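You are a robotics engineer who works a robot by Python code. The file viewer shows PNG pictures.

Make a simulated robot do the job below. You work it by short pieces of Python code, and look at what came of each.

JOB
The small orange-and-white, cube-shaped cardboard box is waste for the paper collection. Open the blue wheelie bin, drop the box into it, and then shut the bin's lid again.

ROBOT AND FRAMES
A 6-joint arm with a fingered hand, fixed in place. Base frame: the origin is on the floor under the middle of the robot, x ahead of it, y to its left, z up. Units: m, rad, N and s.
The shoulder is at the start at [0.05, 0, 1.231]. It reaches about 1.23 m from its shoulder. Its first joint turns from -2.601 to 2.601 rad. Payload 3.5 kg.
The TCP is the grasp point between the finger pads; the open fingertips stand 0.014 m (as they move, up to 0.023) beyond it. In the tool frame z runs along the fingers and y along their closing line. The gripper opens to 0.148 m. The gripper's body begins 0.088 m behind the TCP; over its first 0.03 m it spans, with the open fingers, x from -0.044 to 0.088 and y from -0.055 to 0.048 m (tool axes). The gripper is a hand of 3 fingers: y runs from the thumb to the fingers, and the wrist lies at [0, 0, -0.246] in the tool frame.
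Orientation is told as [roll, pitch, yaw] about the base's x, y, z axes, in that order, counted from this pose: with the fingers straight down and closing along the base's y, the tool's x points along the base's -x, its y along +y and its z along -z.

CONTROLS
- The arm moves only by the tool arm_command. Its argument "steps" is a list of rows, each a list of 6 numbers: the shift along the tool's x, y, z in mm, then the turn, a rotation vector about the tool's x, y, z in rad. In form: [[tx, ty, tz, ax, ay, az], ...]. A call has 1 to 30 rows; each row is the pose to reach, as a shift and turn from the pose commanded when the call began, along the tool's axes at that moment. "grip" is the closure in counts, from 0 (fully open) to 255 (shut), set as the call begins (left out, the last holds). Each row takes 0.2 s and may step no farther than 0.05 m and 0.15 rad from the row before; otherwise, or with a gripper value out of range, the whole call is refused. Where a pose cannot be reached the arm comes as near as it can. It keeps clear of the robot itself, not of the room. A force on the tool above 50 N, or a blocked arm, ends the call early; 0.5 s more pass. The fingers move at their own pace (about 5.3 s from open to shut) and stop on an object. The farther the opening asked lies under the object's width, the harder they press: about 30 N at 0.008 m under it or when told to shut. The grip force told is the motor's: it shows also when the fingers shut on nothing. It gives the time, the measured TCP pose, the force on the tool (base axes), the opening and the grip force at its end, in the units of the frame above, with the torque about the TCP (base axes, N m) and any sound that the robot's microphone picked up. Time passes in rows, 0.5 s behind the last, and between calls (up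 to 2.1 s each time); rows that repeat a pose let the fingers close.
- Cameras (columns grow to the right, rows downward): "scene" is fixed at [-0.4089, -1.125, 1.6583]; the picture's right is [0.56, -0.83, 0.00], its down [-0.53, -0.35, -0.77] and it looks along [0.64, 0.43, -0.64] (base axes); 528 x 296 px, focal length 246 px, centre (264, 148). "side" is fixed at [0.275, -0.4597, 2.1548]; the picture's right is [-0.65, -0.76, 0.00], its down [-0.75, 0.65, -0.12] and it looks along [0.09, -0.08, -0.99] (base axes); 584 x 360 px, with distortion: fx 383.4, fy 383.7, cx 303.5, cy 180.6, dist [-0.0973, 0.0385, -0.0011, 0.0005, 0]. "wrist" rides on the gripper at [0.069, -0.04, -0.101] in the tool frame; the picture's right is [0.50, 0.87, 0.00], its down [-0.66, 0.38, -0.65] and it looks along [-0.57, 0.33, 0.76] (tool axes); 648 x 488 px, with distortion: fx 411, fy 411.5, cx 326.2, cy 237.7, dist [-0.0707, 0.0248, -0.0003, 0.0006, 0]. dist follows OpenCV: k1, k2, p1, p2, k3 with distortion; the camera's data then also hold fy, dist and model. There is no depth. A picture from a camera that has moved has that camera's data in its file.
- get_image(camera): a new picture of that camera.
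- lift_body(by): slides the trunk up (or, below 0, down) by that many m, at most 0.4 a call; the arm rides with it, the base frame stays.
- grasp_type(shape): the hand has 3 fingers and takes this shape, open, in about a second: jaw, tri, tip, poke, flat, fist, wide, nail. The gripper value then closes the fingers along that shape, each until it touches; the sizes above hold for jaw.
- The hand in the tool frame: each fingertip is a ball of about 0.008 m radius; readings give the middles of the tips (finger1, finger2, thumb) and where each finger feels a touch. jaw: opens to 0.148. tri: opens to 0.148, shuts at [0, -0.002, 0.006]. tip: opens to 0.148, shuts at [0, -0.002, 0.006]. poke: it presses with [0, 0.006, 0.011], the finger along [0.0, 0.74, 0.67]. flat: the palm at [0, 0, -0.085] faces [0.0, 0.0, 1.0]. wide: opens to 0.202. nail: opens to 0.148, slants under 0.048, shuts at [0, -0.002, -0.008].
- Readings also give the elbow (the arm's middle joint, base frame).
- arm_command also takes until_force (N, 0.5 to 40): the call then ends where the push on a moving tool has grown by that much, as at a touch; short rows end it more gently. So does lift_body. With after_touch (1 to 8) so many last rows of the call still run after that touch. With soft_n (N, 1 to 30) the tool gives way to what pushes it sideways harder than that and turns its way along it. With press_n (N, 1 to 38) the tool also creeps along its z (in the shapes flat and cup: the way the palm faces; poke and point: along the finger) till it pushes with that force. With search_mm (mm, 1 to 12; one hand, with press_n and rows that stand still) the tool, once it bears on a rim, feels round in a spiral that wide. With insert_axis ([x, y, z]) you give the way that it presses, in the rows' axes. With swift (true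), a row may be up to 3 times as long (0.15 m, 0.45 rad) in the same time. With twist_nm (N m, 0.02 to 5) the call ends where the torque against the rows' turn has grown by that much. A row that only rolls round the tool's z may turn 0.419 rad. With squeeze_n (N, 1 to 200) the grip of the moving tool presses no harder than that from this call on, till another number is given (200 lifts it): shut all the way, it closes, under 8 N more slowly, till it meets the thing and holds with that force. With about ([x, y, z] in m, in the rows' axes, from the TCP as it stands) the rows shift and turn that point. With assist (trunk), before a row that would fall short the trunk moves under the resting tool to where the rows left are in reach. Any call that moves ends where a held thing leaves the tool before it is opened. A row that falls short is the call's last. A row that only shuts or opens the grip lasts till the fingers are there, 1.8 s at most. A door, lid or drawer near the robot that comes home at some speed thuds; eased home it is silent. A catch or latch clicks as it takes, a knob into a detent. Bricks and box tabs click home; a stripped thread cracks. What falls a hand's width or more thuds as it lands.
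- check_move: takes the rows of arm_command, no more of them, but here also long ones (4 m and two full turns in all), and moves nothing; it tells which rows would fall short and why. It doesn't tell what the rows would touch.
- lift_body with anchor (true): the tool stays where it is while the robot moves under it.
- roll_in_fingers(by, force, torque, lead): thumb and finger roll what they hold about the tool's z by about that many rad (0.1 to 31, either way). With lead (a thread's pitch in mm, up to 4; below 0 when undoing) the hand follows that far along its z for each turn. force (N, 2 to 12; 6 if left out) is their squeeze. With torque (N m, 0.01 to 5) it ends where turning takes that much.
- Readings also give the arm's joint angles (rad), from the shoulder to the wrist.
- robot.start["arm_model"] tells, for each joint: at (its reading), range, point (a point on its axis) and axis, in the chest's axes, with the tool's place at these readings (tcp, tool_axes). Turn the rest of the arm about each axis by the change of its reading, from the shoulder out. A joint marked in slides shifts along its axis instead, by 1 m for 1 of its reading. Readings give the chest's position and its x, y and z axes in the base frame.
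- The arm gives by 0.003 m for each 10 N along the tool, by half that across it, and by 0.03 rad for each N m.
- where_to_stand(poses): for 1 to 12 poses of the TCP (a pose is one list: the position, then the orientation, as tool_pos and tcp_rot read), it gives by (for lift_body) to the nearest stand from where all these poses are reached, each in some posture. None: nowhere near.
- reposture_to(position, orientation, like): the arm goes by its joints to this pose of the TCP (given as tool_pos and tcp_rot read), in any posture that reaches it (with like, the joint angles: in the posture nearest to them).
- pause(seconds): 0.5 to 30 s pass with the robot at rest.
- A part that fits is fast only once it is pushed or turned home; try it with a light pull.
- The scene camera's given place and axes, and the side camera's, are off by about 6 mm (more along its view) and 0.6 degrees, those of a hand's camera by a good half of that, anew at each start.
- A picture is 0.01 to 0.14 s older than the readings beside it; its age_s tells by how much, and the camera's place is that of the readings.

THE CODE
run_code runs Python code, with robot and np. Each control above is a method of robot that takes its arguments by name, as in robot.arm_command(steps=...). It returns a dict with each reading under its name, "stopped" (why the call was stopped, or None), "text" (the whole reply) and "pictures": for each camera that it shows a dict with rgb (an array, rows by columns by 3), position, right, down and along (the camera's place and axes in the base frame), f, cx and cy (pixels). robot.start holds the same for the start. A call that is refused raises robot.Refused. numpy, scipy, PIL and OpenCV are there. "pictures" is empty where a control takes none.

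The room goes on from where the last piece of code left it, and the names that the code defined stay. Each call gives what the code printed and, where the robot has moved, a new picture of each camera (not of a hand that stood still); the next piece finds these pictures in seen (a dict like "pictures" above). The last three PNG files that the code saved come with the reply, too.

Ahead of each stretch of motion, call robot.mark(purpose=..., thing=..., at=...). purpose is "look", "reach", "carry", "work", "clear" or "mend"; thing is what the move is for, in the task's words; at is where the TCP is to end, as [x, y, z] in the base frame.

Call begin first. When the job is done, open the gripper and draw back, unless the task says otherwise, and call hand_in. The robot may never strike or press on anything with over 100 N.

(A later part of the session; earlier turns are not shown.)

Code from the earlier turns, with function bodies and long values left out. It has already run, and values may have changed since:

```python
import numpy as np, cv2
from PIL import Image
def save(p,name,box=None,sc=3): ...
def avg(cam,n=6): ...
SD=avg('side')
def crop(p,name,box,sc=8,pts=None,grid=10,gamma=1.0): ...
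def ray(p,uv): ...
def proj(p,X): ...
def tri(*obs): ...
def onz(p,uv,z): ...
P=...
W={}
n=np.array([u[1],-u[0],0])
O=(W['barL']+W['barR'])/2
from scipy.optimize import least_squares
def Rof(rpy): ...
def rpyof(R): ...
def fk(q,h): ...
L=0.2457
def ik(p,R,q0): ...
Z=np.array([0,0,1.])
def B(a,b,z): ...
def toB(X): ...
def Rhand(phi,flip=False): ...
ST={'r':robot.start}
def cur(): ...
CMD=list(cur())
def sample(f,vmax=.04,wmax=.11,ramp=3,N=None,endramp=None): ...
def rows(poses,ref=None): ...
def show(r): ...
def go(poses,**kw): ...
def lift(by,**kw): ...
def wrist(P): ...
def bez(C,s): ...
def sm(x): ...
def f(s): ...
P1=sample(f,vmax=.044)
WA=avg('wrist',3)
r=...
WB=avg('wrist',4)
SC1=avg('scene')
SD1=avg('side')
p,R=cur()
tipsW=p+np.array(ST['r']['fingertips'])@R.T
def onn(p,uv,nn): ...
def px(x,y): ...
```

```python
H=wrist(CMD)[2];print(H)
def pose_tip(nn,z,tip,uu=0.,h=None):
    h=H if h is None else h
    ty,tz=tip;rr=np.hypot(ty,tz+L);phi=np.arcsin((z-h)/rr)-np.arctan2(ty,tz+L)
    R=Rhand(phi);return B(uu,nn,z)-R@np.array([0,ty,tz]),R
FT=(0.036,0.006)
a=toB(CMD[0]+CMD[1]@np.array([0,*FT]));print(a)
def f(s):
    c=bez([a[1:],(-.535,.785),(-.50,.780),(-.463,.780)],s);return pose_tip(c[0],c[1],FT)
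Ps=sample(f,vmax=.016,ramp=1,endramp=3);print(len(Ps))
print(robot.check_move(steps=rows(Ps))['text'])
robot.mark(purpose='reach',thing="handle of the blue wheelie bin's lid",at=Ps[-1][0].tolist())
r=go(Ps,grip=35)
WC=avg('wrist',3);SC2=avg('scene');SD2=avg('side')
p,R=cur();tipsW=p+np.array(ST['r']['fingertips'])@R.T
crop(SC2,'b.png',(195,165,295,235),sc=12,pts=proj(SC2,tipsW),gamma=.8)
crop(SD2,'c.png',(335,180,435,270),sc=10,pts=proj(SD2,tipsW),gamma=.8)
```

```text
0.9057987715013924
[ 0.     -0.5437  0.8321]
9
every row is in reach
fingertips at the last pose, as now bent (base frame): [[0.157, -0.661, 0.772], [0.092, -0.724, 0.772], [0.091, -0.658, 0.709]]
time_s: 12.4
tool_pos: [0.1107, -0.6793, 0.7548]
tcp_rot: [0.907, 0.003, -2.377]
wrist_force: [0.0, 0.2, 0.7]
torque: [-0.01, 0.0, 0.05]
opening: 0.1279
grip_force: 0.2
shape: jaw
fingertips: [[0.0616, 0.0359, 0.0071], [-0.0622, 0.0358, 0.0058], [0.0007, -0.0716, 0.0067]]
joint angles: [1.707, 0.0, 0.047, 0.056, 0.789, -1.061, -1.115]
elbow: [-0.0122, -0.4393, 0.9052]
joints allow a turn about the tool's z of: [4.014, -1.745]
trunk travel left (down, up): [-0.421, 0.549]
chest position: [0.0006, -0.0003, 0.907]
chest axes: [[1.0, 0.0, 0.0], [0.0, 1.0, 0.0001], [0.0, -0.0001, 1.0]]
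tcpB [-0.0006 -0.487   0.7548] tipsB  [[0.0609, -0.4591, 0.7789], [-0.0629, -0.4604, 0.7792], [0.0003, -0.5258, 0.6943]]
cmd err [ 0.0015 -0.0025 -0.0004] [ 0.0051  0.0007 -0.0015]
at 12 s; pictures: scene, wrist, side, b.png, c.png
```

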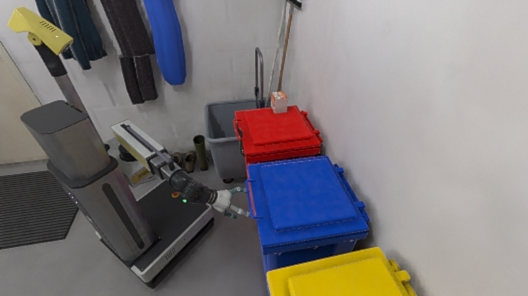

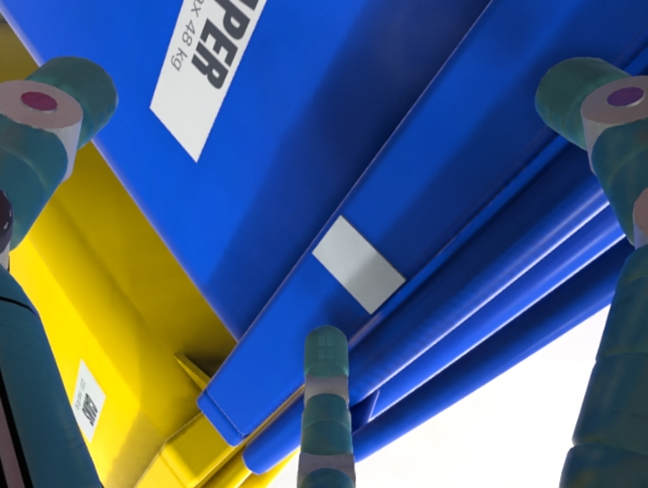

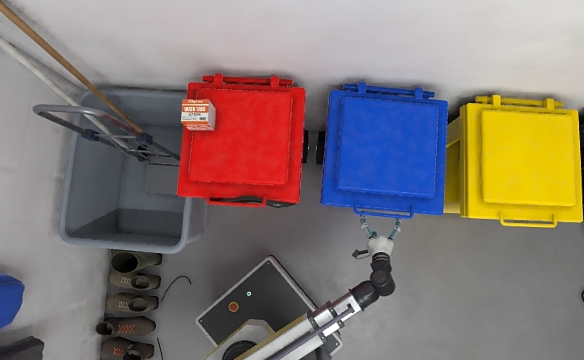

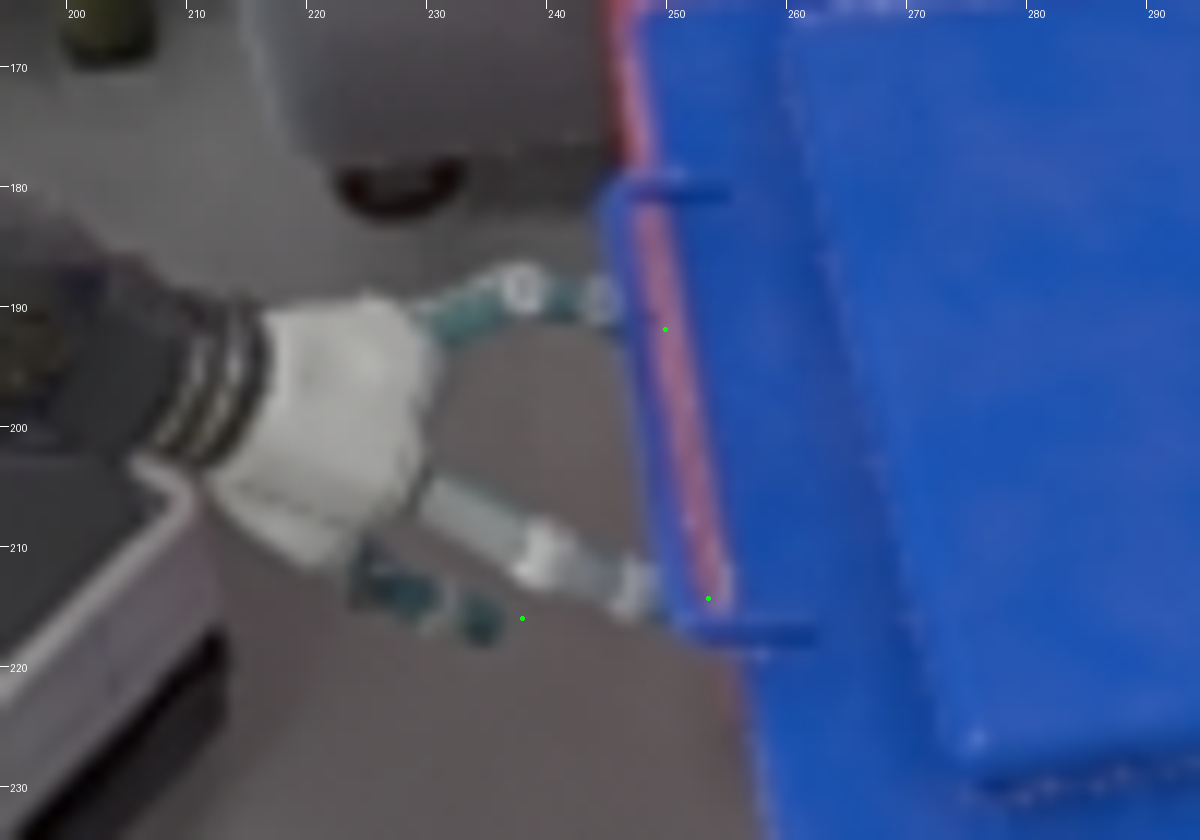

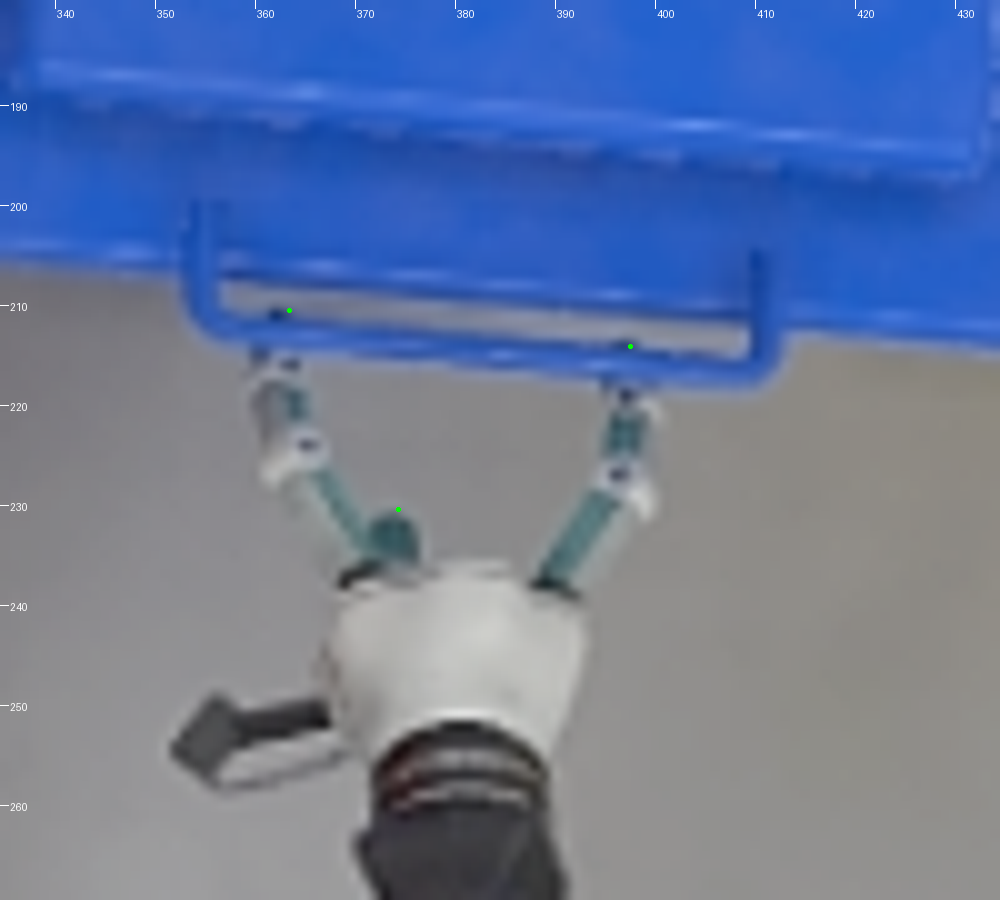

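```python
for a,b in ((px(372,310),(341.5,215.5)),(px(312,412),(312.7,253)),(px(530,432),(405.5,280)),(px(460,530),(371.5,313))):
    X,e=tri((WB,a),(WC,b));print('sticker',toB(X),np.round(e,4))
crop(WC,'a.png',(180,30,648,488),sc=3,grid=20,gamma=.7,pts=np.r_[proj(WC,tipsW),proj(WC,[B(x,-.461,.822) for x in np.linspace(-.1,.1,11)]),proj(WC,[B(x,-.43,.799) for x in np.linspace(-.208,.1,11)])])
```

```text
sticker [-0.018  -0.4508  0.7479] [0.0011 0.0011]
sticker [-0.0432 -0.45    0.7473] [0.0012 0.0012]
sticker [-0.0176 -0.4517  0.7854] [0.0005 0.0005]
sticker [-0.0449 -0.4473  0.7848] [0.0008 0.0008]
at 12 s; pictures: a.png
```

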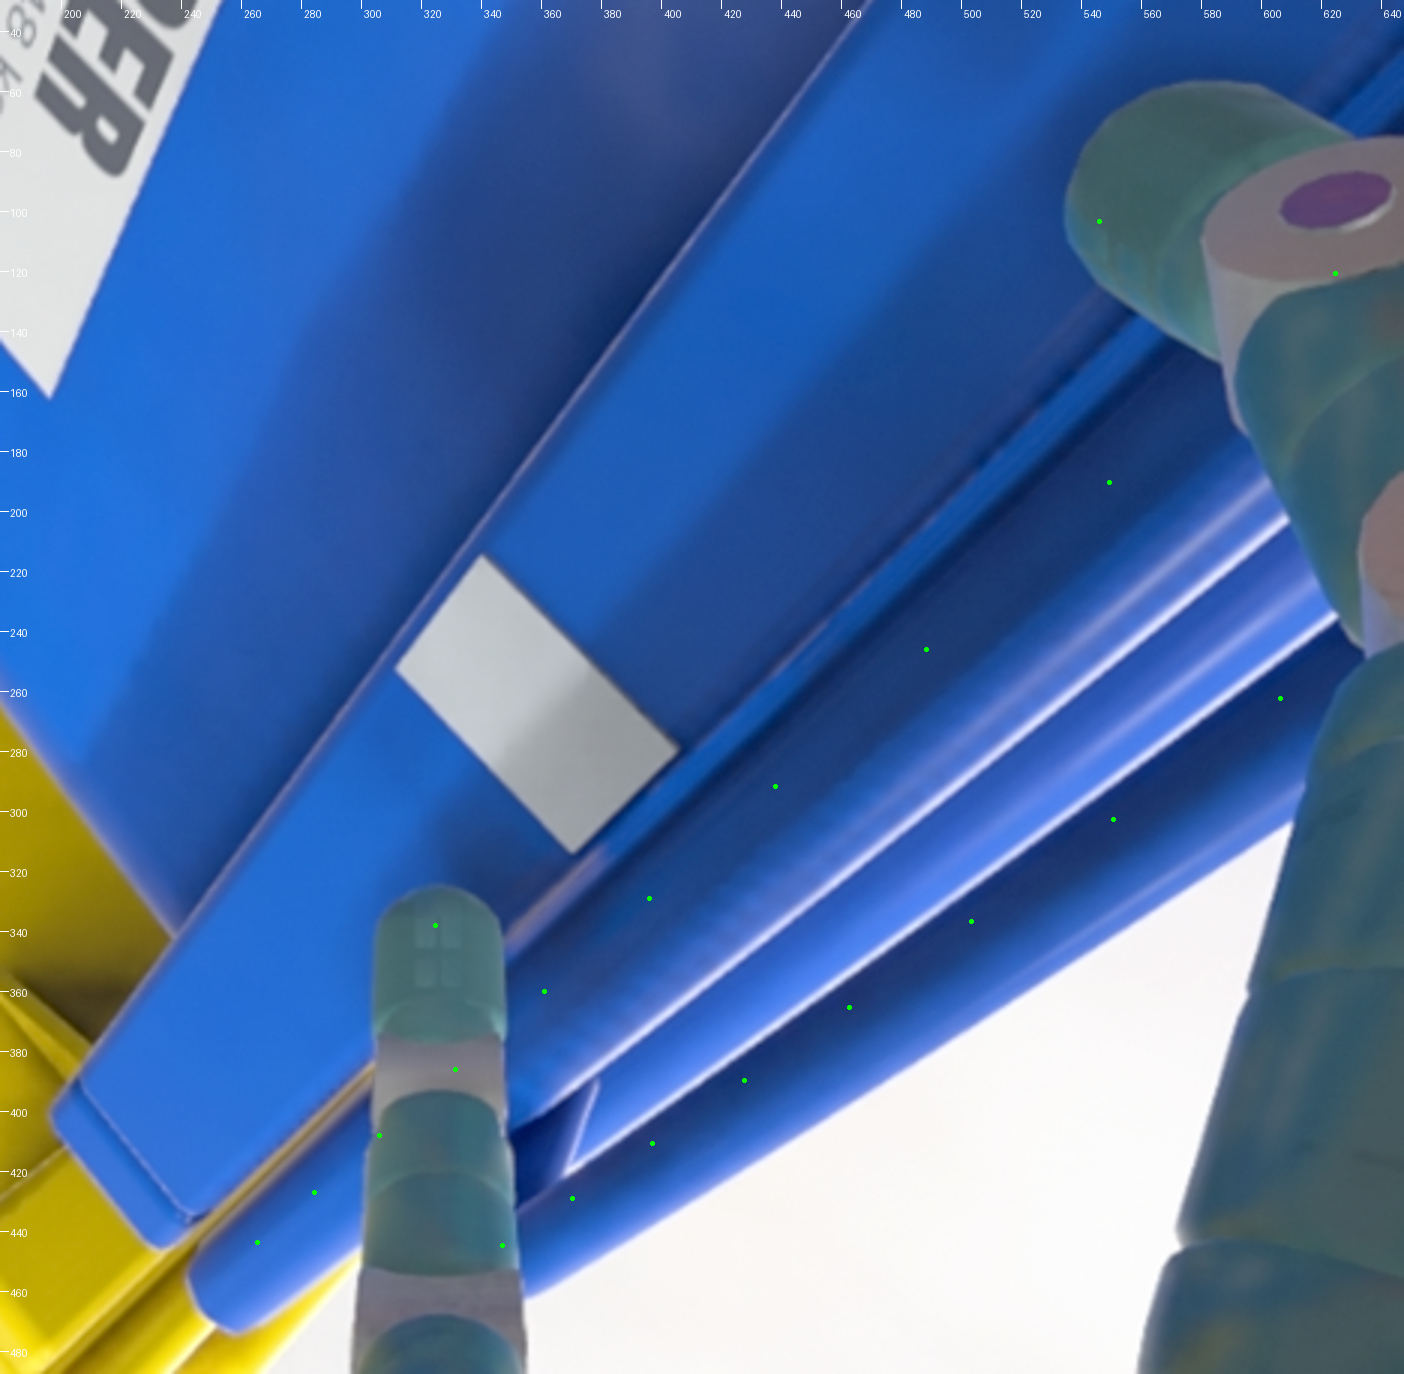

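```python
FT=(0.036,0.002);HN,HZ=0.0035,0.780
a=toB(CMD[0]+CMD[1]@np.array([0,*FT]));ra=np.hypot(a[1]-HN,a[2]-HZ);aa=np.arctan2(a[2]-HZ,HN-a[1]);print(a,ra,np.degrees(aa))
def f(s):
    al=aa+(np.radians(20)-aa)*s
    rr=ra+(0.462-ra)*(1-(1-np.clip((al-aa)/np.radians(1.8),0,1))**2)
    return pose_tip(HN-rr*np.cos(al),HZ+rr*np.sin(al),FT)
Ps=sample(f,vmax=.016,ramp=5,endramp=3);print(len(Ps))
for p,R in Ps: print(toB(p+R@[0,.036,.002]),toB(p+R@[0,-.072,.006]))
print(robot.check_move(steps=rows(Ps))['text'])
robot.mark(purpose='work',thing="blue wheelie bin's lid",at=Ps[-1][0].tolist())
r=go(Ps)
WD=avg('wrist',3);SC3=avg('scene');SD3=avg('side')
p,R=cur();tipsW=p+np.array(ST['r']['fingertips'])@R.T
crop(SC3,'b.png',(205,125,385,265),sc=7,pts=proj(SC3,tipsW),gamma=.8)
crop(SD3,'c.png',(305,70,475,250),sc=6,pts=proj(SD3,tipsW),gamma=.8)
```

```text
[-0.     -0.4662  0.7825] 0.4696672935326696 0.2990385505469595
14
[ 0.     -0.4643  0.7843] [ 0.     -0.5266  0.696 ]
[-0.     -0.4611  0.7884] [ 0.     -0.5217  0.699 ]
[-0.     -0.4582  0.7961] [-0.     -0.5157  0.7046]
[-0.     -0.4577  0.8076] [-0.     -0.5105  0.7133]
[ 0.     -0.4566  0.8217] [ 0.     -0.5036  0.7244]
[ 0.     -0.4548  0.8383] [-0.     -0.4949  0.7379]
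[ 0.     -0.4524  0.8545] [ 0.     -0.4858  0.7517]
[ 0.     -0.4496  0.8705] [ 0.     -0.4762  0.7657]
[ 0.     -0.4462  0.886 ] [ 0.     -0.4662  0.7798]
[ 0.     -0.4423  0.9013] [-0.     -0.4558  0.7941]
[-0.     -0.438   0.9162] [-0.     -0.445   0.8084]
[ 0.     -0.4344  0.9272] [ 0.     -0.4368  0.8192]
[ 0.     -0.4319  0.9344] [ 0.     -0.4311  0.8264]
[-0.     -0.4306  0.938 ] [-0.     -0.4283  0.83  ]
every row is in reach
fingertips at the last pose, as now bent (base frame): [[0.199, -0.68, 0.938], [0.11, -0.766, 0.938], [0.153, -0.722, 0.83]]
time_s: 15.7
tool_pos: [0.1459, -0.7168, 0.9054]
tcp_rot: [1.565, 0.002, -2.378]
wrist_force: [-7.8, 9.4, -1.1]
torque: [-0.3, -0.27, 0.06]
opening: 0.1298
grip_force: 0.0
shape: jaw
fingertips: [[0.0634, 0.038, 0.0049], [-0.063, 0.0371, 0.0052], [0.0007, -0.0716, 0.0067]]
touch: [[0.0699, 0.0365, 0.013], [-0.0704, 0.0354, 0.0132], -]
joint angles: [1.707, 0.0, 0.049, 0.056, 1.56, -0.901, -1.564]
elbow: [-0.0102, -0.4394, 0.9088]
joints allow a turn about the tool's z of: [4.538, -1.396]
trunk travel left (down, up): [-0.421, 0.549]
chest position: [-0.0015, -0.0001, 0.9066]
chest axes: [[1.0, -0.0003, 0.0007], [0.0003, 1.0, -0.0006], [-0.0007, 0.0006, 1.0]]
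tcpB [-0.0012 -0.4355  0.9054] tipsB  [[0.0621, -0.4302, 0.9435], [-0.0643, -0.4303, 0.9423], [-0.0004, -0.4292, 0.8338]]
cmd err [-0.0025  0.0008  0.0034] [-0.0054 -0.008  -0.0026]
at 16 s; pictures: scene, wrist, side, b.png, c.png
```

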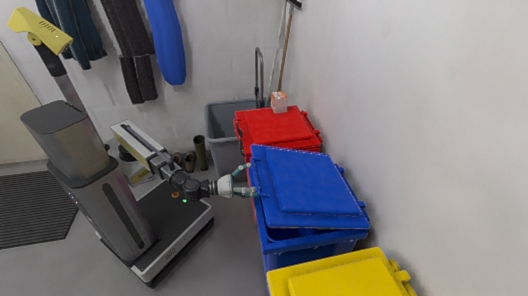

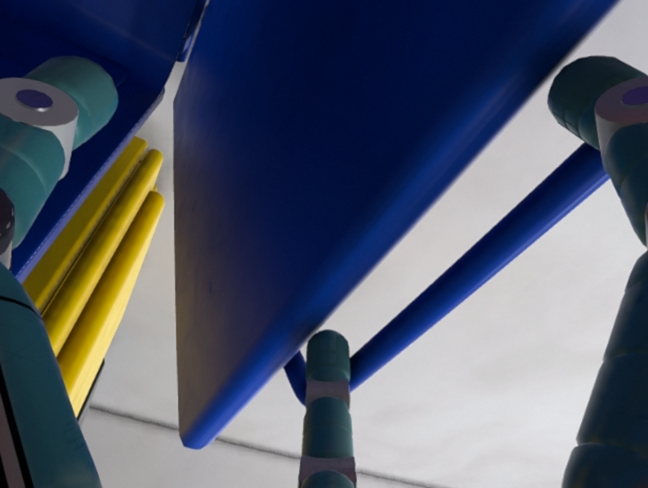

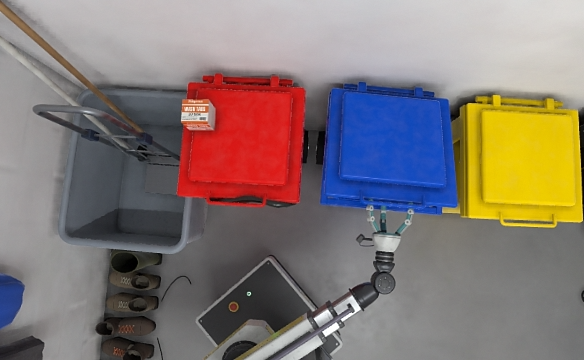

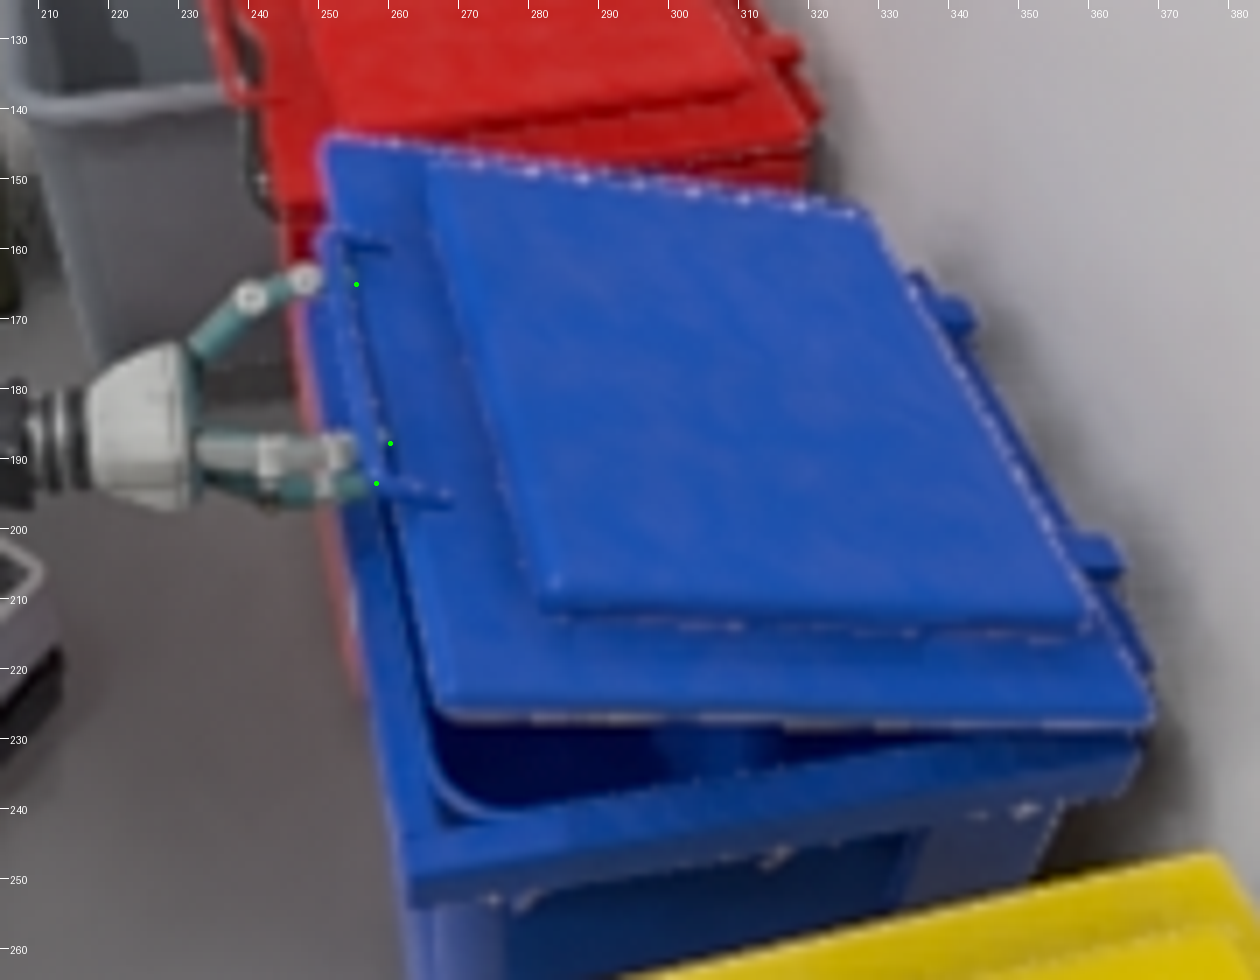

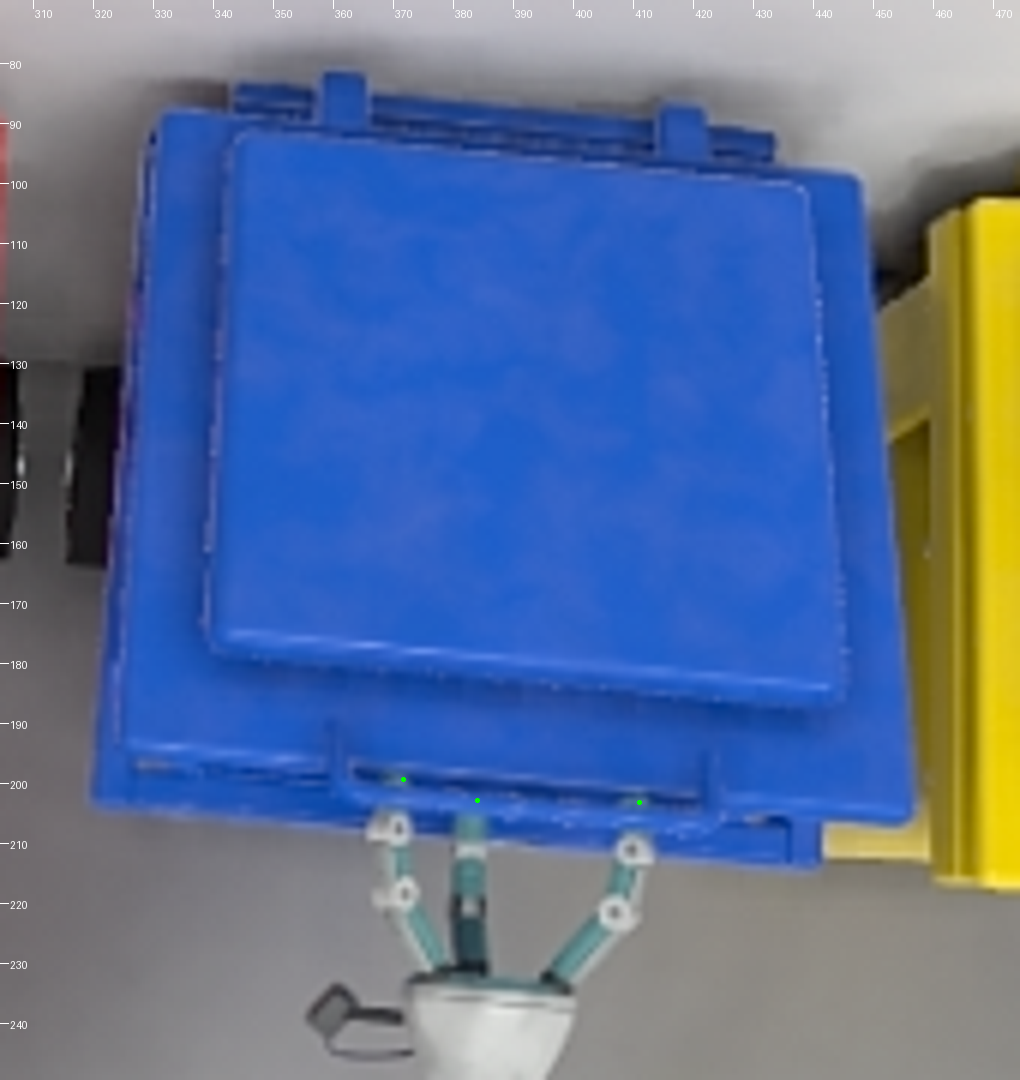

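```python
def force(k=8):
    rs=[robot.get_image(camera='scene') for i in range(k)]
    return rs
rs=force(3)
for r in rs: print(r['text'])
P3={'FL':((250.3,144),(325.3,196.3)),'FR':((267,225.7),(456.5,205.5)),'BR':((369,225.5),(448,99)),
'hL':((250.3,158.7),(361.5,201)),'hR':((258,194),(423,207)),
'tFR':((282,210.5),(444.5,184.5)),'tBR':((359.5,211.5),(438.5,101.3)),'tFL':((265.3,147.5),(340,175)),'tBL':((328,155),(344,92.7))}
W3={}
for k,(a,b) in P3.items():
    X,e=tri((SC3,a),(SD3,b)); W3[k]=X; print(k,toB(W[k]),toB(X),np.round(e,4))
def rotlid(b,th,hn,hz):
    b=np.array(b,float);d=hn-b[...,1];e=b[...,2]-hz
    return np.stack([b[...,0],hn-(d*np.cos(th)-e*np.sin(th)),hz+d*np.sin(th)+e*np.cos(th)],-1)
res=least_squares(lambda x:np.concatenate([rotlid(toB(W[k]),*x)-toB(W3[k]) for k in W3]),[.3,0,.78]);print(np.degrees(res.x[0]),res.x)
```

```text
taken
taken
taken
FL [ 0.2178 -0.45    0.8083] [ 0.2098 -0.433   0.9406] [0.001 0.001]
FR [-0.2172 -0.4504  0.8025] [-0.219  -0.4278  0.9253] [0.0053 0.0053]
BR [-0.216  -0.0283  0.7987] [-0.2151 -0.0248  0.8104] [0.0008 0.0008]
hL [ 0.098  -0.471   0.8209] [ 0.0958 -0.4429  0.9524] [0.004 0.004]
hR [-0.101  -0.4703  0.8209] [-0.1006 -0.4421  0.9523] [0.0026 0.0026]
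tFR [-0.1686 -0.3893  0.826 ] [-0.1724 -0.3645  0.9322] [0.0059 0.0059]
tBR [-0.1684 -0.0624  0.8238] [-0.1687 -0.0499  0.8438] [0.0009 0.0009]
tFL [ 0.1654 -0.3897  0.8311] [ 0.1696 -0.3651  0.9432] [0.0032 0.0032]
tBL [ 0.172  -0.0627  0.8246] [ 0.1713 -0.0516  0.8467] [0.0021 0.0021]
15.79825867710481 [0.2757 0.0178 0.7922]
at 16 s; pictures: none, as the robot has not moved
```

```python
def f(s):
    al=np.radians(20-0.6*s);rr=.462+.005*s
    return pose_tip(HN-rr*np.cos(al),HZ+rr*np.sin(al),FT)
Ps=[f(.5),f(1),f(1),f(1),f(1)]
robot.mark(purpose='work',thing="blue wheelie bin's lid",at=Ps[-1][0].tolist())
r=go(Ps)
WE=avg('wrist',3)
Image.fromarray(np.hstack([WD['rgb'],WE['rgb']])).save('a.png')
```

```text
time_s: 17.2
tool_pos: [0.144, -0.7123, 0.9004]
tcp_rot: [1.546, 0.003, -2.374]
wrist_force: [-4.0, 2.8, -2.7]
mean force: [-4.11, 3.61, -1.4]
torque: [-0.12, -0.13, 0.02]
opening: 0.1271
grip_force: 0.1
shape: jaw
fingertips: [[0.0621, 0.0348, 0.0057], [-0.0615, 0.0353, 0.0059], [0.0007, -0.0716, 0.0067]]
touch: [[0.066, 0.0352, 0.0107], [-0.0656, 0.037, 0.0074], -]
joint angles: [1.714, 0.0, 0.047, 0.054, 1.539, -0.911, -1.55]
elbow: [-0.01, -0.4376, 0.9052]
joints allow a turn about the tool's z of: [4.538, -1.396]
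trunk travel left (down, up): [-0.421, 0.549]
chest position: [-0.0012, -0.0005, 0.9066]
chest axes: [[1.0, 0.0, 0.0003], [0.0, 1.0, -0.0001], [-0.0003, 0.0001, 1.0]]
tcpB [ 0.0005 -0.4401  0.9004] tipsB  [[0.0625, -0.4336, 0.9352], [-0.0611, -0.4332, 0.9354], [0.0014, -0.4352, 0.8287]]
cmd err [0.0003 0.0004 0.0012] [ 0.0006 -0.0036  0.0014]
at 17 s; pictures: scene, wrist, side, a.png
```

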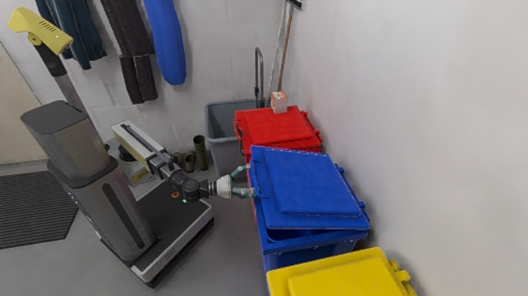

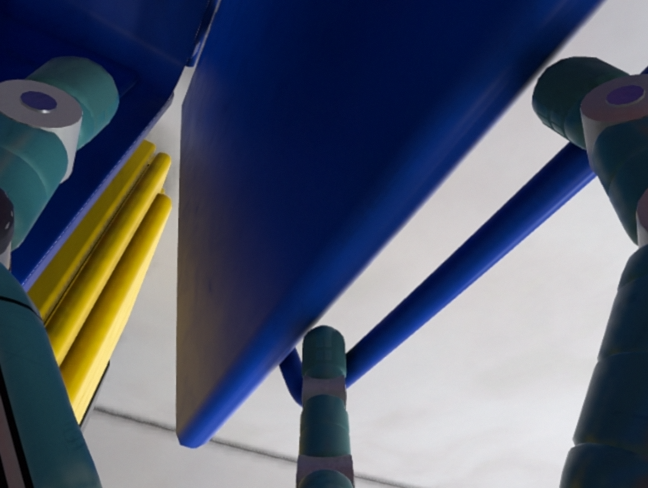

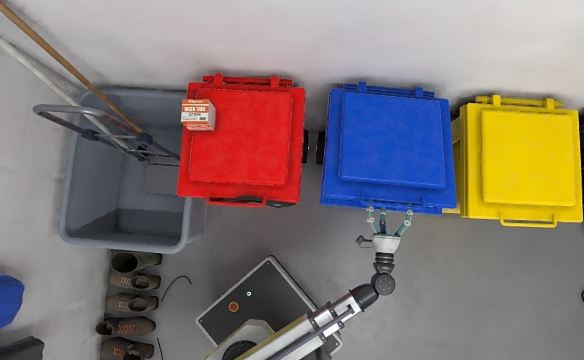

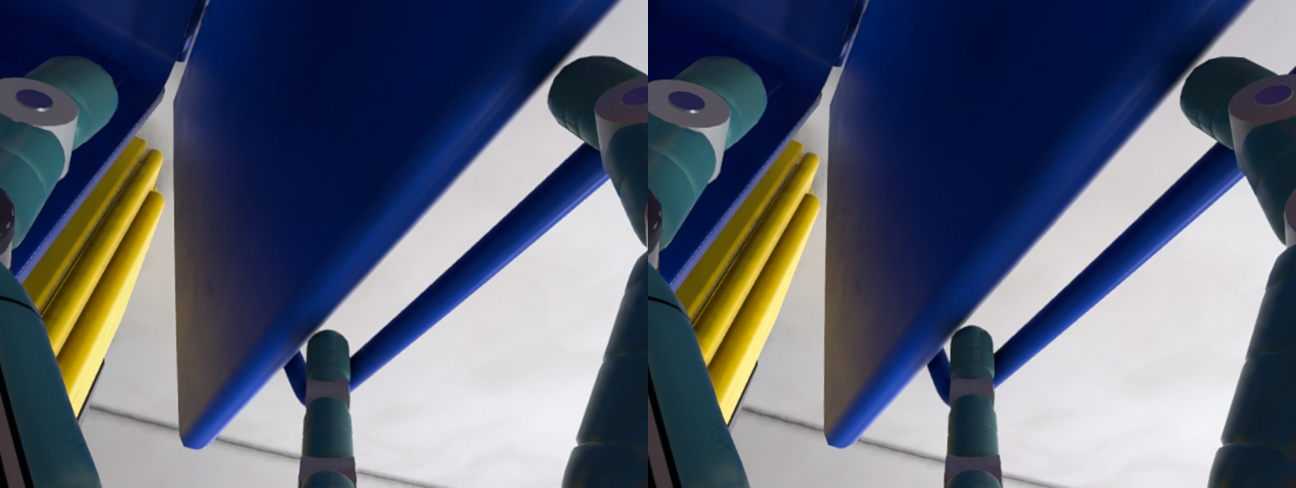

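```python
from scipy.optimize import brentq
FT=(0.036,0.006);TT=(-0.0716,0.0067)
def lidco(b,th): # bin coords -> (radial, height) in lid frame
    d=HN-b[...,1];e=b[...,2]-HZ
    return np.stack([d*np.cos(th)+e*np.sin(th),-d*np.sin(th)+e*np.cos(th)],-1)
def tipB(P,t): return toB(P[0]+P[1]@np.array([0,*t]))
def phiof(P): return np.arcsin(P[1][2,2])
a=tipB(CMD,FT);ra=np.hypot(a[1]-HN,a[2]-HZ);aa=np.arctan2(a[2]-HZ,HN-a[1]);print(a,ra,np.degrees(aa))
OFF=np.radians(3.9);EU=-0.001
def notch(th,rr):
    al=th+OFF;return pose_tip(HN-rr*np.cos(al),HZ+rr*np.sin(al),FT)
def thumbpose(th,phi,h=None,uu=0.):
    h=H if h is None else h
    R=Rhand(phi);off=R@np.array([0,TT[0],TT[1]+L]);z=h+off[2]
    d=((z-HZ)*np.cos(th)-EU)/np.sin(th)
    return B(uu,HN-d,z)-R@np.array([0,*TT]),R
thh=brentq(lambda t:lidco(tipB(notch(t,.465),TT),t)[1]-EU,.3,.75);ph=phiof(notch(thh,.465));dph=(ph-phiof(notch(thh-.001,.465)))/.001
print(np.degrees([thh,ph]),dph)
th0=aa-OFF;PHM=np.radians(50)
def openpose(th):
    if th<thh: return notch(th,ra+(.465-ra)*(th-th0)/(thh-th0))
    return thumbpose(th,ph+(PHM-ph)*np.tanh(dph*(th-thh)/(PHM-ph)))
q=np.array(ST['r']['joint angles'])
for t in np.radians([16,20,25,30,34,36,38,40,42,44,46,50,55,60,70,80,90]):
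    Pp=openpose(t);q,h=ik(*Pp,q)
    print(round(np.degrees(t)),round(np.degrees(phiof(Pp)),1),'fing',lidco(tipB(Pp,FT),t),'thumb',lidco(tipB(Pp,TT),t),'knuck',lidco(tipB(Pp,(-.075,-.015)),t),'wrist',toB(wrist(Pp))[1:],np.round(q[4:],2))
```

```text
[ 0.    -0.433  0.935] 0.46319434167951096 19.551729644585453
[36.4806 35.4956] 1.923929352133591
16 -0.9 fing [0.4622 0.0315] thumb [ 0.4335 -0.0722] knuck [ 0.4536 -0.0811] wrist [-0.6843  0.9058] [ 1.55 -0.91 -1.56]
20 6.0 fing [0.4625 0.0315] thumb [ 0.4147 -0.0649] knuck [ 0.4328 -0.0775] wrist [-0.6669  0.9058] [ 1.71 -0.89 -1.66]
25 14.6 fing [0.4629 0.0316] thumb [ 0.3937 -0.0509] knuck [ 0.4083 -0.0673] wrist [-0.6371  0.9058] [ 1.91 -0.87 -1.79]
30 23.5 fing [0.4634 0.0316] thumb [ 0.3765 -0.0319] knuck [ 0.3867 -0.0514] wrist [-0.5985  0.9058] [ 2.12 -0.87 -1.94]
34 30.8 fing [0.4637 0.0316] thumb [ 0.3661 -0.0136] knuck [ 0.3722 -0.0347] wrist [-0.5611  0.9058] [ 2.29 -0.89 -2.07]
36 34.6 fing [0.4639 0.0316] thumb [ 0.3622 -0.0035] knuck [ 0.3662 -0.0251] wrist [-0.54    0.9058] [ 2.37 -0.91 -2.14]
38 38.4 fing [0.4737 0.0237] thumb [ 0.369 -0.001] knuck [ 0.3708 -0.0229] wrist [-0.5302  0.9058] [ 2.45 -0.94 -2.19]
40 41.8 fing [0.4823 0.0136] thumb [ 0.3757 -0.001 ] knuck [ 0.3754 -0.023 ] wrist [-0.5208  0.9058] [ 2.51 -0.97 -2.23]
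42 44.6 fing [0.4849 0.0048] thumb [ 0.3775 -0.001 ] knuck [ 0.3754 -0.0229] wrist [-0.5078  0.9058] [ 2.56 -0.99 -2.27]
44 46.5 fing [ 0.4825 -0.0027] thumb [ 0.3749 -0.001 ] knuck [ 0.3713 -0.0227] wrist [-0.4925  0.9058] [ 2.6  -1.01 -2.3 ]
46 47.9 fing [ 0.4765 -0.0089] thumb [ 0.3692 -0.001 ] knuck [ 0.3643 -0.0224] wrist [-0.4761  0.9058] [ 2.63 -1.02 -2.33]
50 49.2 fing [ 0.4596 -0.0189] thumb [ 0.3535 -0.001 ] knuck [ 0.3467 -0.0219] wrist [-0.4436  0.9058] [ 2.67 -1.02 -2.37]
55 49.8 fing [ 0.437  -0.0291] thumb [ 0.3331 -0.001 ] knuck [ 0.3243 -0.0211] wrist [-0.406   0.9058] [ 2.69 -1.01 -2.4 ]
60 49.9 fing [ 0.4166 -0.0384] thumb [ 0.3157 -0.001 ] knuck [ 0.3051 -0.0202] wrist [-0.3725  0.9058] [ 2.71 -1.   -2.43]
70 50.0 fing [ 0.3838 -0.0554] thumb [ 0.291 -0.001] knuck [ 0.2772 -0.0181] wrist [-0.3141  0.9058] [ 2.73 -0.99 -2.47]
80 50.0 fing [ 0.3595 -0.0707] thumb [ 0.2775 -0.001 ] knuck [ 0.261  -0.0154] wrist [-0.2628  0.9058] [ 2.75 -0.98 -2.51]
90 50.0 fing [ 0.3418 -0.0839] thumb [ 0.2731 -0.001 ] knuck [ 0.2543 -0.0123] wrist [-0.2146  0.9058] [ 2.77 -0.97 -2.54]
at 17 s; pictures: none, as the robot has not moved
```

```python
rt=lidco(tipB(notch(thh,.465),TT),thh)[0]
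def phi_r(th,rr,h=None):
    h=H if h is None else h
    z=HZ+rr*np.sin(th)+EU*np.cos(th);return np.arcsin((z-h)/np.hypot(TT[0],TT[1]+L))-np.arctan2(TT[0],TT[1]+L)
th2=np.radians(45);ph2=phi_r(th2,rt);dp2=(ph2-phi_r(th2-.001,rt))/.001
def openpose(th):
    if th<thh: return notch(th,ra+(.465-ra)*(th-th0)/(thh-th0))
    if th<th2: return thumbpose(th,phi_r(th,rt))
    return thumbpose(th,ph2+(PHM-ph2)*np.tanh(dp2*(th-th2)/(PHM-ph2)))
for t in np.radians([36,38,40,42,44,46,48,50,55,60]):
    Pp=openpose(t)
    print(round(np.degrees(t)),round(np.degrees(phiof(Pp)),1),'fing',lidco(tipB(Pp,FT),t),'thumb',lidco(tipB(Pp,TT),t))
Ps=sample(lambda s:openpose(th0+(np.radians(58)-th0)*s),vmax=.018,ramp=3,endramp=3);print(len(Ps))
c=robot.check_move(steps=rows(Ps))['text'];print(c)
if c.startswith('every'):
    robot.mark(purpose='work',thing="blue wheelie bin's lid",at=Ps[-1][0].tolist())
    r=go(Ps)
    WF=avg('wrist',3);SC4=avg('scene');SD4=avg('side')
    p,R=cur();tipsW=p+np.array(ST['r']['fingertips'])@R.T
    crop(SC4,'b.png',(225,85,405,265),sc=6,pts=proj(SC4,tipsW),gamma=.8)
    crop(SD4,'c.png',(305,50,515,230),sc=6,pts=proj(SD4,tipsW),gamma=.8)
```

```text
36 34.6 fing [0.4639 0.0316] thumb [ 0.3622 -0.0035]
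38 37.3 fing [0.4656 0.0257] thumb [ 0.3614 -0.001 ]
40 39.6 fing [0.4673 0.0177] thumb [ 0.3614 -0.001 ]
42 41.9 fing [0.4685 0.0097] thumb [ 0.3614 -0.001 ]
44 44.2 fing [0.469  0.0017] thumb [ 0.3614 -0.001 ]
46 46.4 fing [ 0.4688 -0.0062] thumb [ 0.3613 -0.001 ]
48 48.2 fing [ 0.466  -0.0133] thumb [ 0.3591 -0.001 ]
50 49.2 fing [ 0.4595 -0.0189] thumb [ 0.3534 -0.001 ]
55 49.9 fing [ 0.4376 -0.0294] thumb [ 0.3338 -0.001 ]
60 50.0 fing [ 0.4168 -0.0384] thumb [ 0.3159 -0.001 ]
21
every row is in reach
fingertips at the last pose, as now bent (base frame): [[0.321, -0.808, 1.12], [0.232, -0.894, 1.12], [0.333, -0.91, 1.051]]
time_s: 21.8
tool_pos: [0.291, -0.8677, 1.0923]
tcp_rot: [2.436, 0.003, -2.373]
wrist_force: [-2.8, 3.0, -0.7]
torque: [0.17, 0.11, 0.01]
opening: 0.1277
grip_force: 0.0
shape: jaw
fingertips: [[0.0624, 0.0359, 0.0063], [-0.0623, 0.0363, 0.0059], [0.0007, -0.0716, 0.0067]]
touch: [-, -, [0.0003, -0.0765, 0.0148]]
joint angles: [1.398, 0.0, 0.159, 0.166, 2.695, -1.002, -2.412]
elbow: [0.1619, -0.654, 0.9047]
joints allow a turn about the tool's z of: [5.411, -0.524]
trunk travel left (down, up): [-0.421, 0.549]
chest position: [-0.001, -0.0006, 0.9066]
chest axes: [[1.0, 0.0, 0.0002], [0.0, 1.0, 0.0], [-0.0002, 0.0, 1.0]]
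tcpB [-0.0013 -0.2262  1.0923] tipsB  [[0.0609, -0.2496, 1.1206], [-0.0638, -0.2498, 1.1201], [-0.0003, -0.1673, 1.051]]
cmd err [-0.0001 -0.0018 -0.0017] [0.0072 0.0028 0.0025]
at 22 s; pictures: scene, wrist, side, b.png, c.png
```

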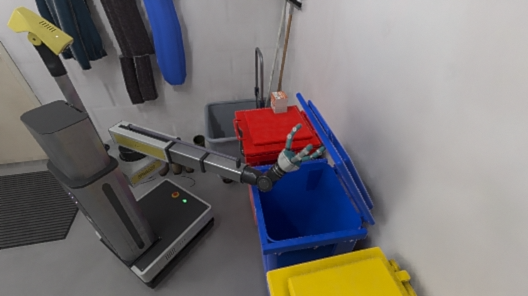

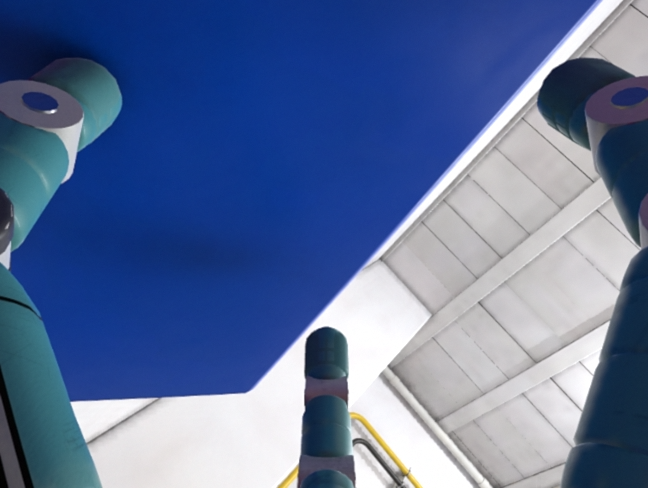

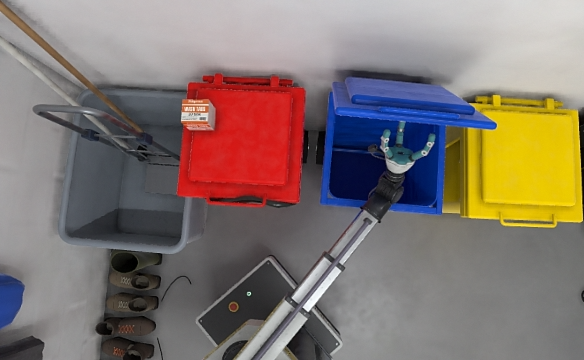

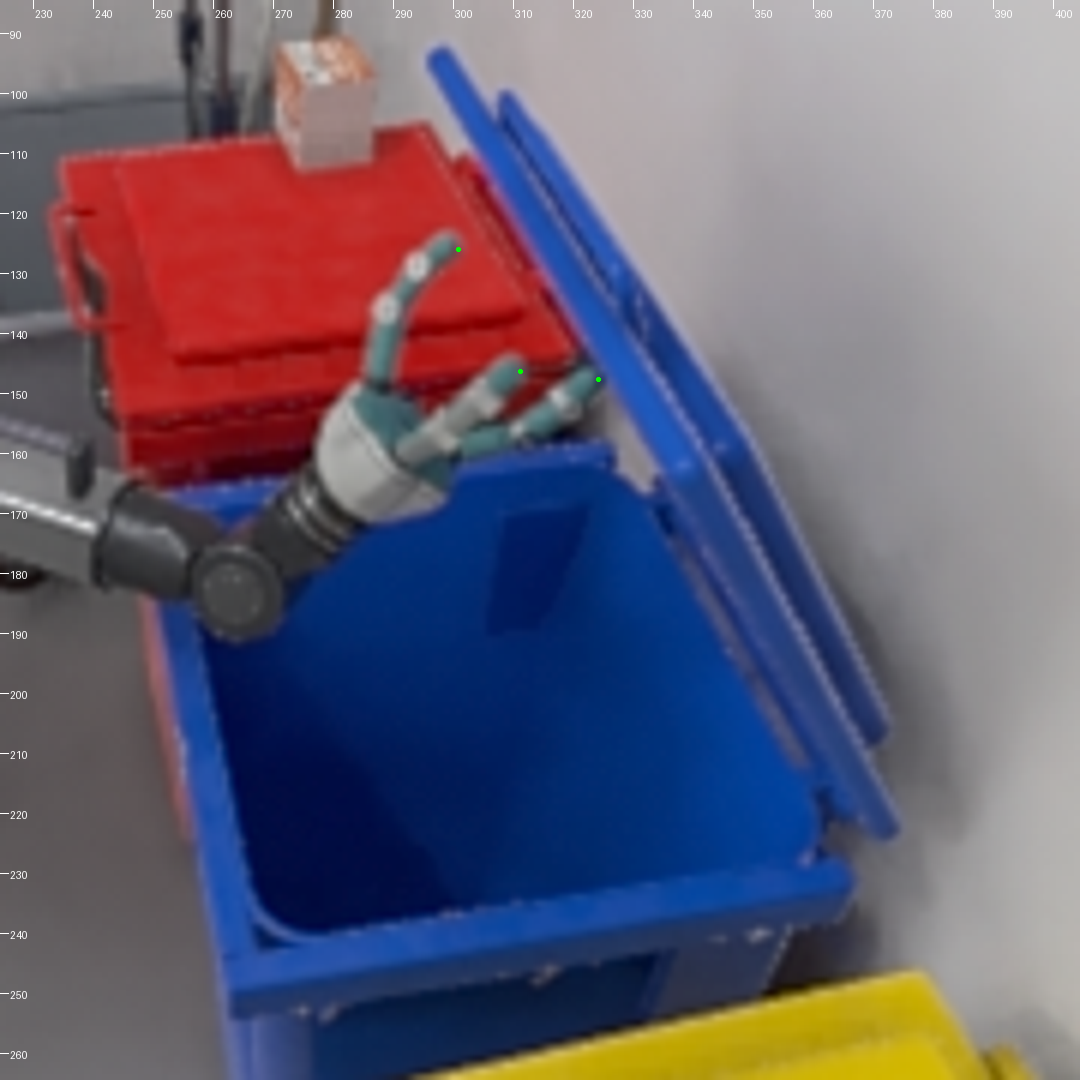

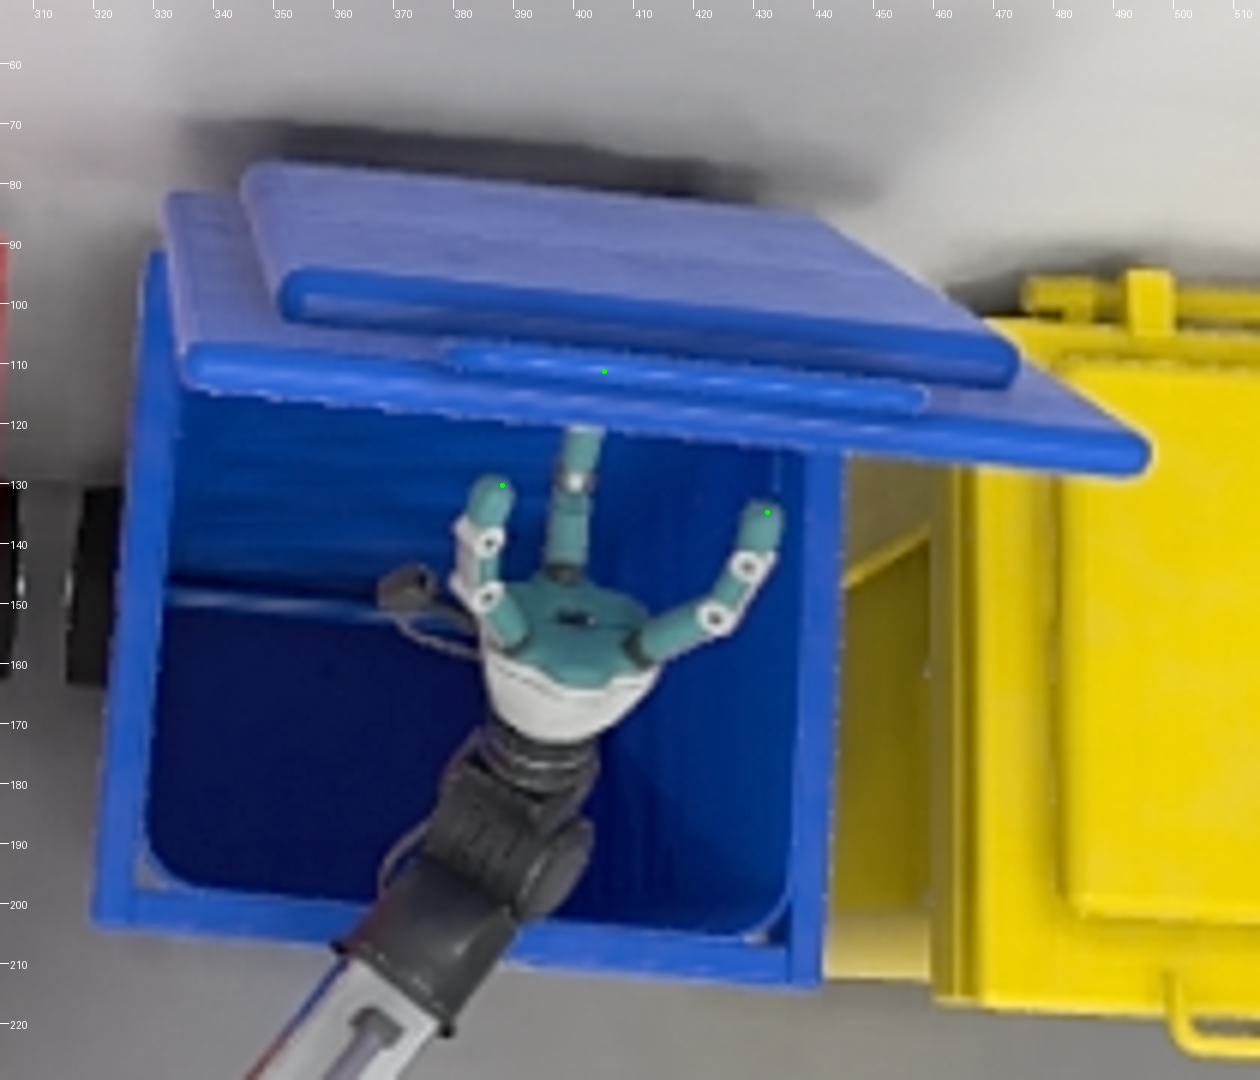

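```python
P4={'FL':((298.5,93),(336,108.5)),'FR':((339.5,162),(494.5,123)),'BR':((373.5,222),(450,93)),
'hL':((308.5,101),(380,108.3)),'hR':((328.5,130),(456.5,115.8)),
'tFR':((348,159),(473,107.5)),'tBR':((371.5,205.5),(441,86))}
W4={}
for k,(a,b) in P4.items():
    X,e=tri((SC4,a),(SD4,b)); W4[k]=X; print(k,toB(W[k]),toB(X),np.round(e,4))
res=least_squares(lambda x:np.concatenate([rotlid(toB(W[k]),*x)-toB(W4[k]) for k in W4]),[1,0,.78]);print(np.degrees(res.x[0]),res.x)
Ps=sample(lambda s:openpose(np.radians(58+32*s)),vmax=.006,ramp=1,endramp=1);print(len(Ps))
robot.mark(purpose='work',thing="blue wheelie bin's lid",at=Ps[-1][0].tolist())
r=go(Ps,until_force=5)
SC5=avg('scene');SD5=avg('side')
p,R=cur();tipsW=p+np.array(ST['r']['fingertips'])@R.T
crop(SC5,'b.png',(245,65,425,265),sc=6,pts=proj(SC5,tipsW),gamma=.8)
crop(SD5,'c.png',(305,10,525,230),sc=5,pts=proj(SD5,tipsW),gamma=.8)
```

```text
FL [ 0.2178 -0.45    0.8083] [ 0.2142 -0.2204  1.1799] [0.0002 0.0002]
FR [-0.2172 -0.4504  0.8025] [-0.2114 -0.2187  1.1778] [0.0035 0.0035]
BR [-0.216  -0.0283  0.7987] [-0.2144 -0.0097  0.8293] [0.002 0.002]
hL [ 0.098  -0.471   0.8209] [ 0.1027 -0.2158  1.2025] [0. 0.]
hR [-0.101  -0.4703  0.8209] [-0.0963 -0.216   1.2078] [0.0005 0.0005]
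tFR [-0.1686 -0.3893  0.826 ] [-0.1675 -0.1666  1.1412] [0.001 0.001]
tBR [-0.1684 -0.0624  0.8238] [-0.1664 -0.0034  0.8688] [0.0023 0.0023]
58.195037145192025 [1.0157 0.0038 0.7874]
30
time_s: 26.7
tool_pos: [0.3591, -0.9371, 1.0928]
tcp_rot: [2.434, 0.001, -2.373]
wrist_force: [-0.9, 0.8, -0.6]
torque: [0.07, 0.1, 0.0]
opening: 0.1283
grip_force: 0.1
shape: jaw
fingertips: [[0.0624, 0.0359, 0.0063], [-0.0623, 0.0363, 0.0059], [0.0001, -0.0735, 0.0049]]
touch: [-, -, [0.0001, -0.0787, 0.0135]]
joint angles: [1.333, 0.0, 0.199, 0.206, 2.731, -0.976, -2.484]
elbow: [0.223, -0.7264, 0.9052]
joints allow a turn about the tool's z of: [5.411, -0.524]
trunk travel left (down, up): [-0.421, 0.549]
chest position: [0.0009, -0.0001, 0.9055]
chest axes: [[1.0, 0.0001, 0.0001], [-0.0001, 1.0, 0.0001], [-0.0001, -0.0001, 1.0]]
stopped in row 19: the force on the tool changed by as much as was asked; the commanded pose now lies on the row's line, as far along as the tool got
tcpB [-0.0004 -0.129   1.0928] tipsB  [[0.062, -0.1523, 1.121], [-0.0627, -0.1526, 1.1208], [-0.0001, -0.0699, 1.0487]]
cmd err [-0.0504  0.0518 -0.0012] [0.0075 0.0058 0.0025]
at 27 s; pictures: scene, wrist, side, b.png, c.png
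```

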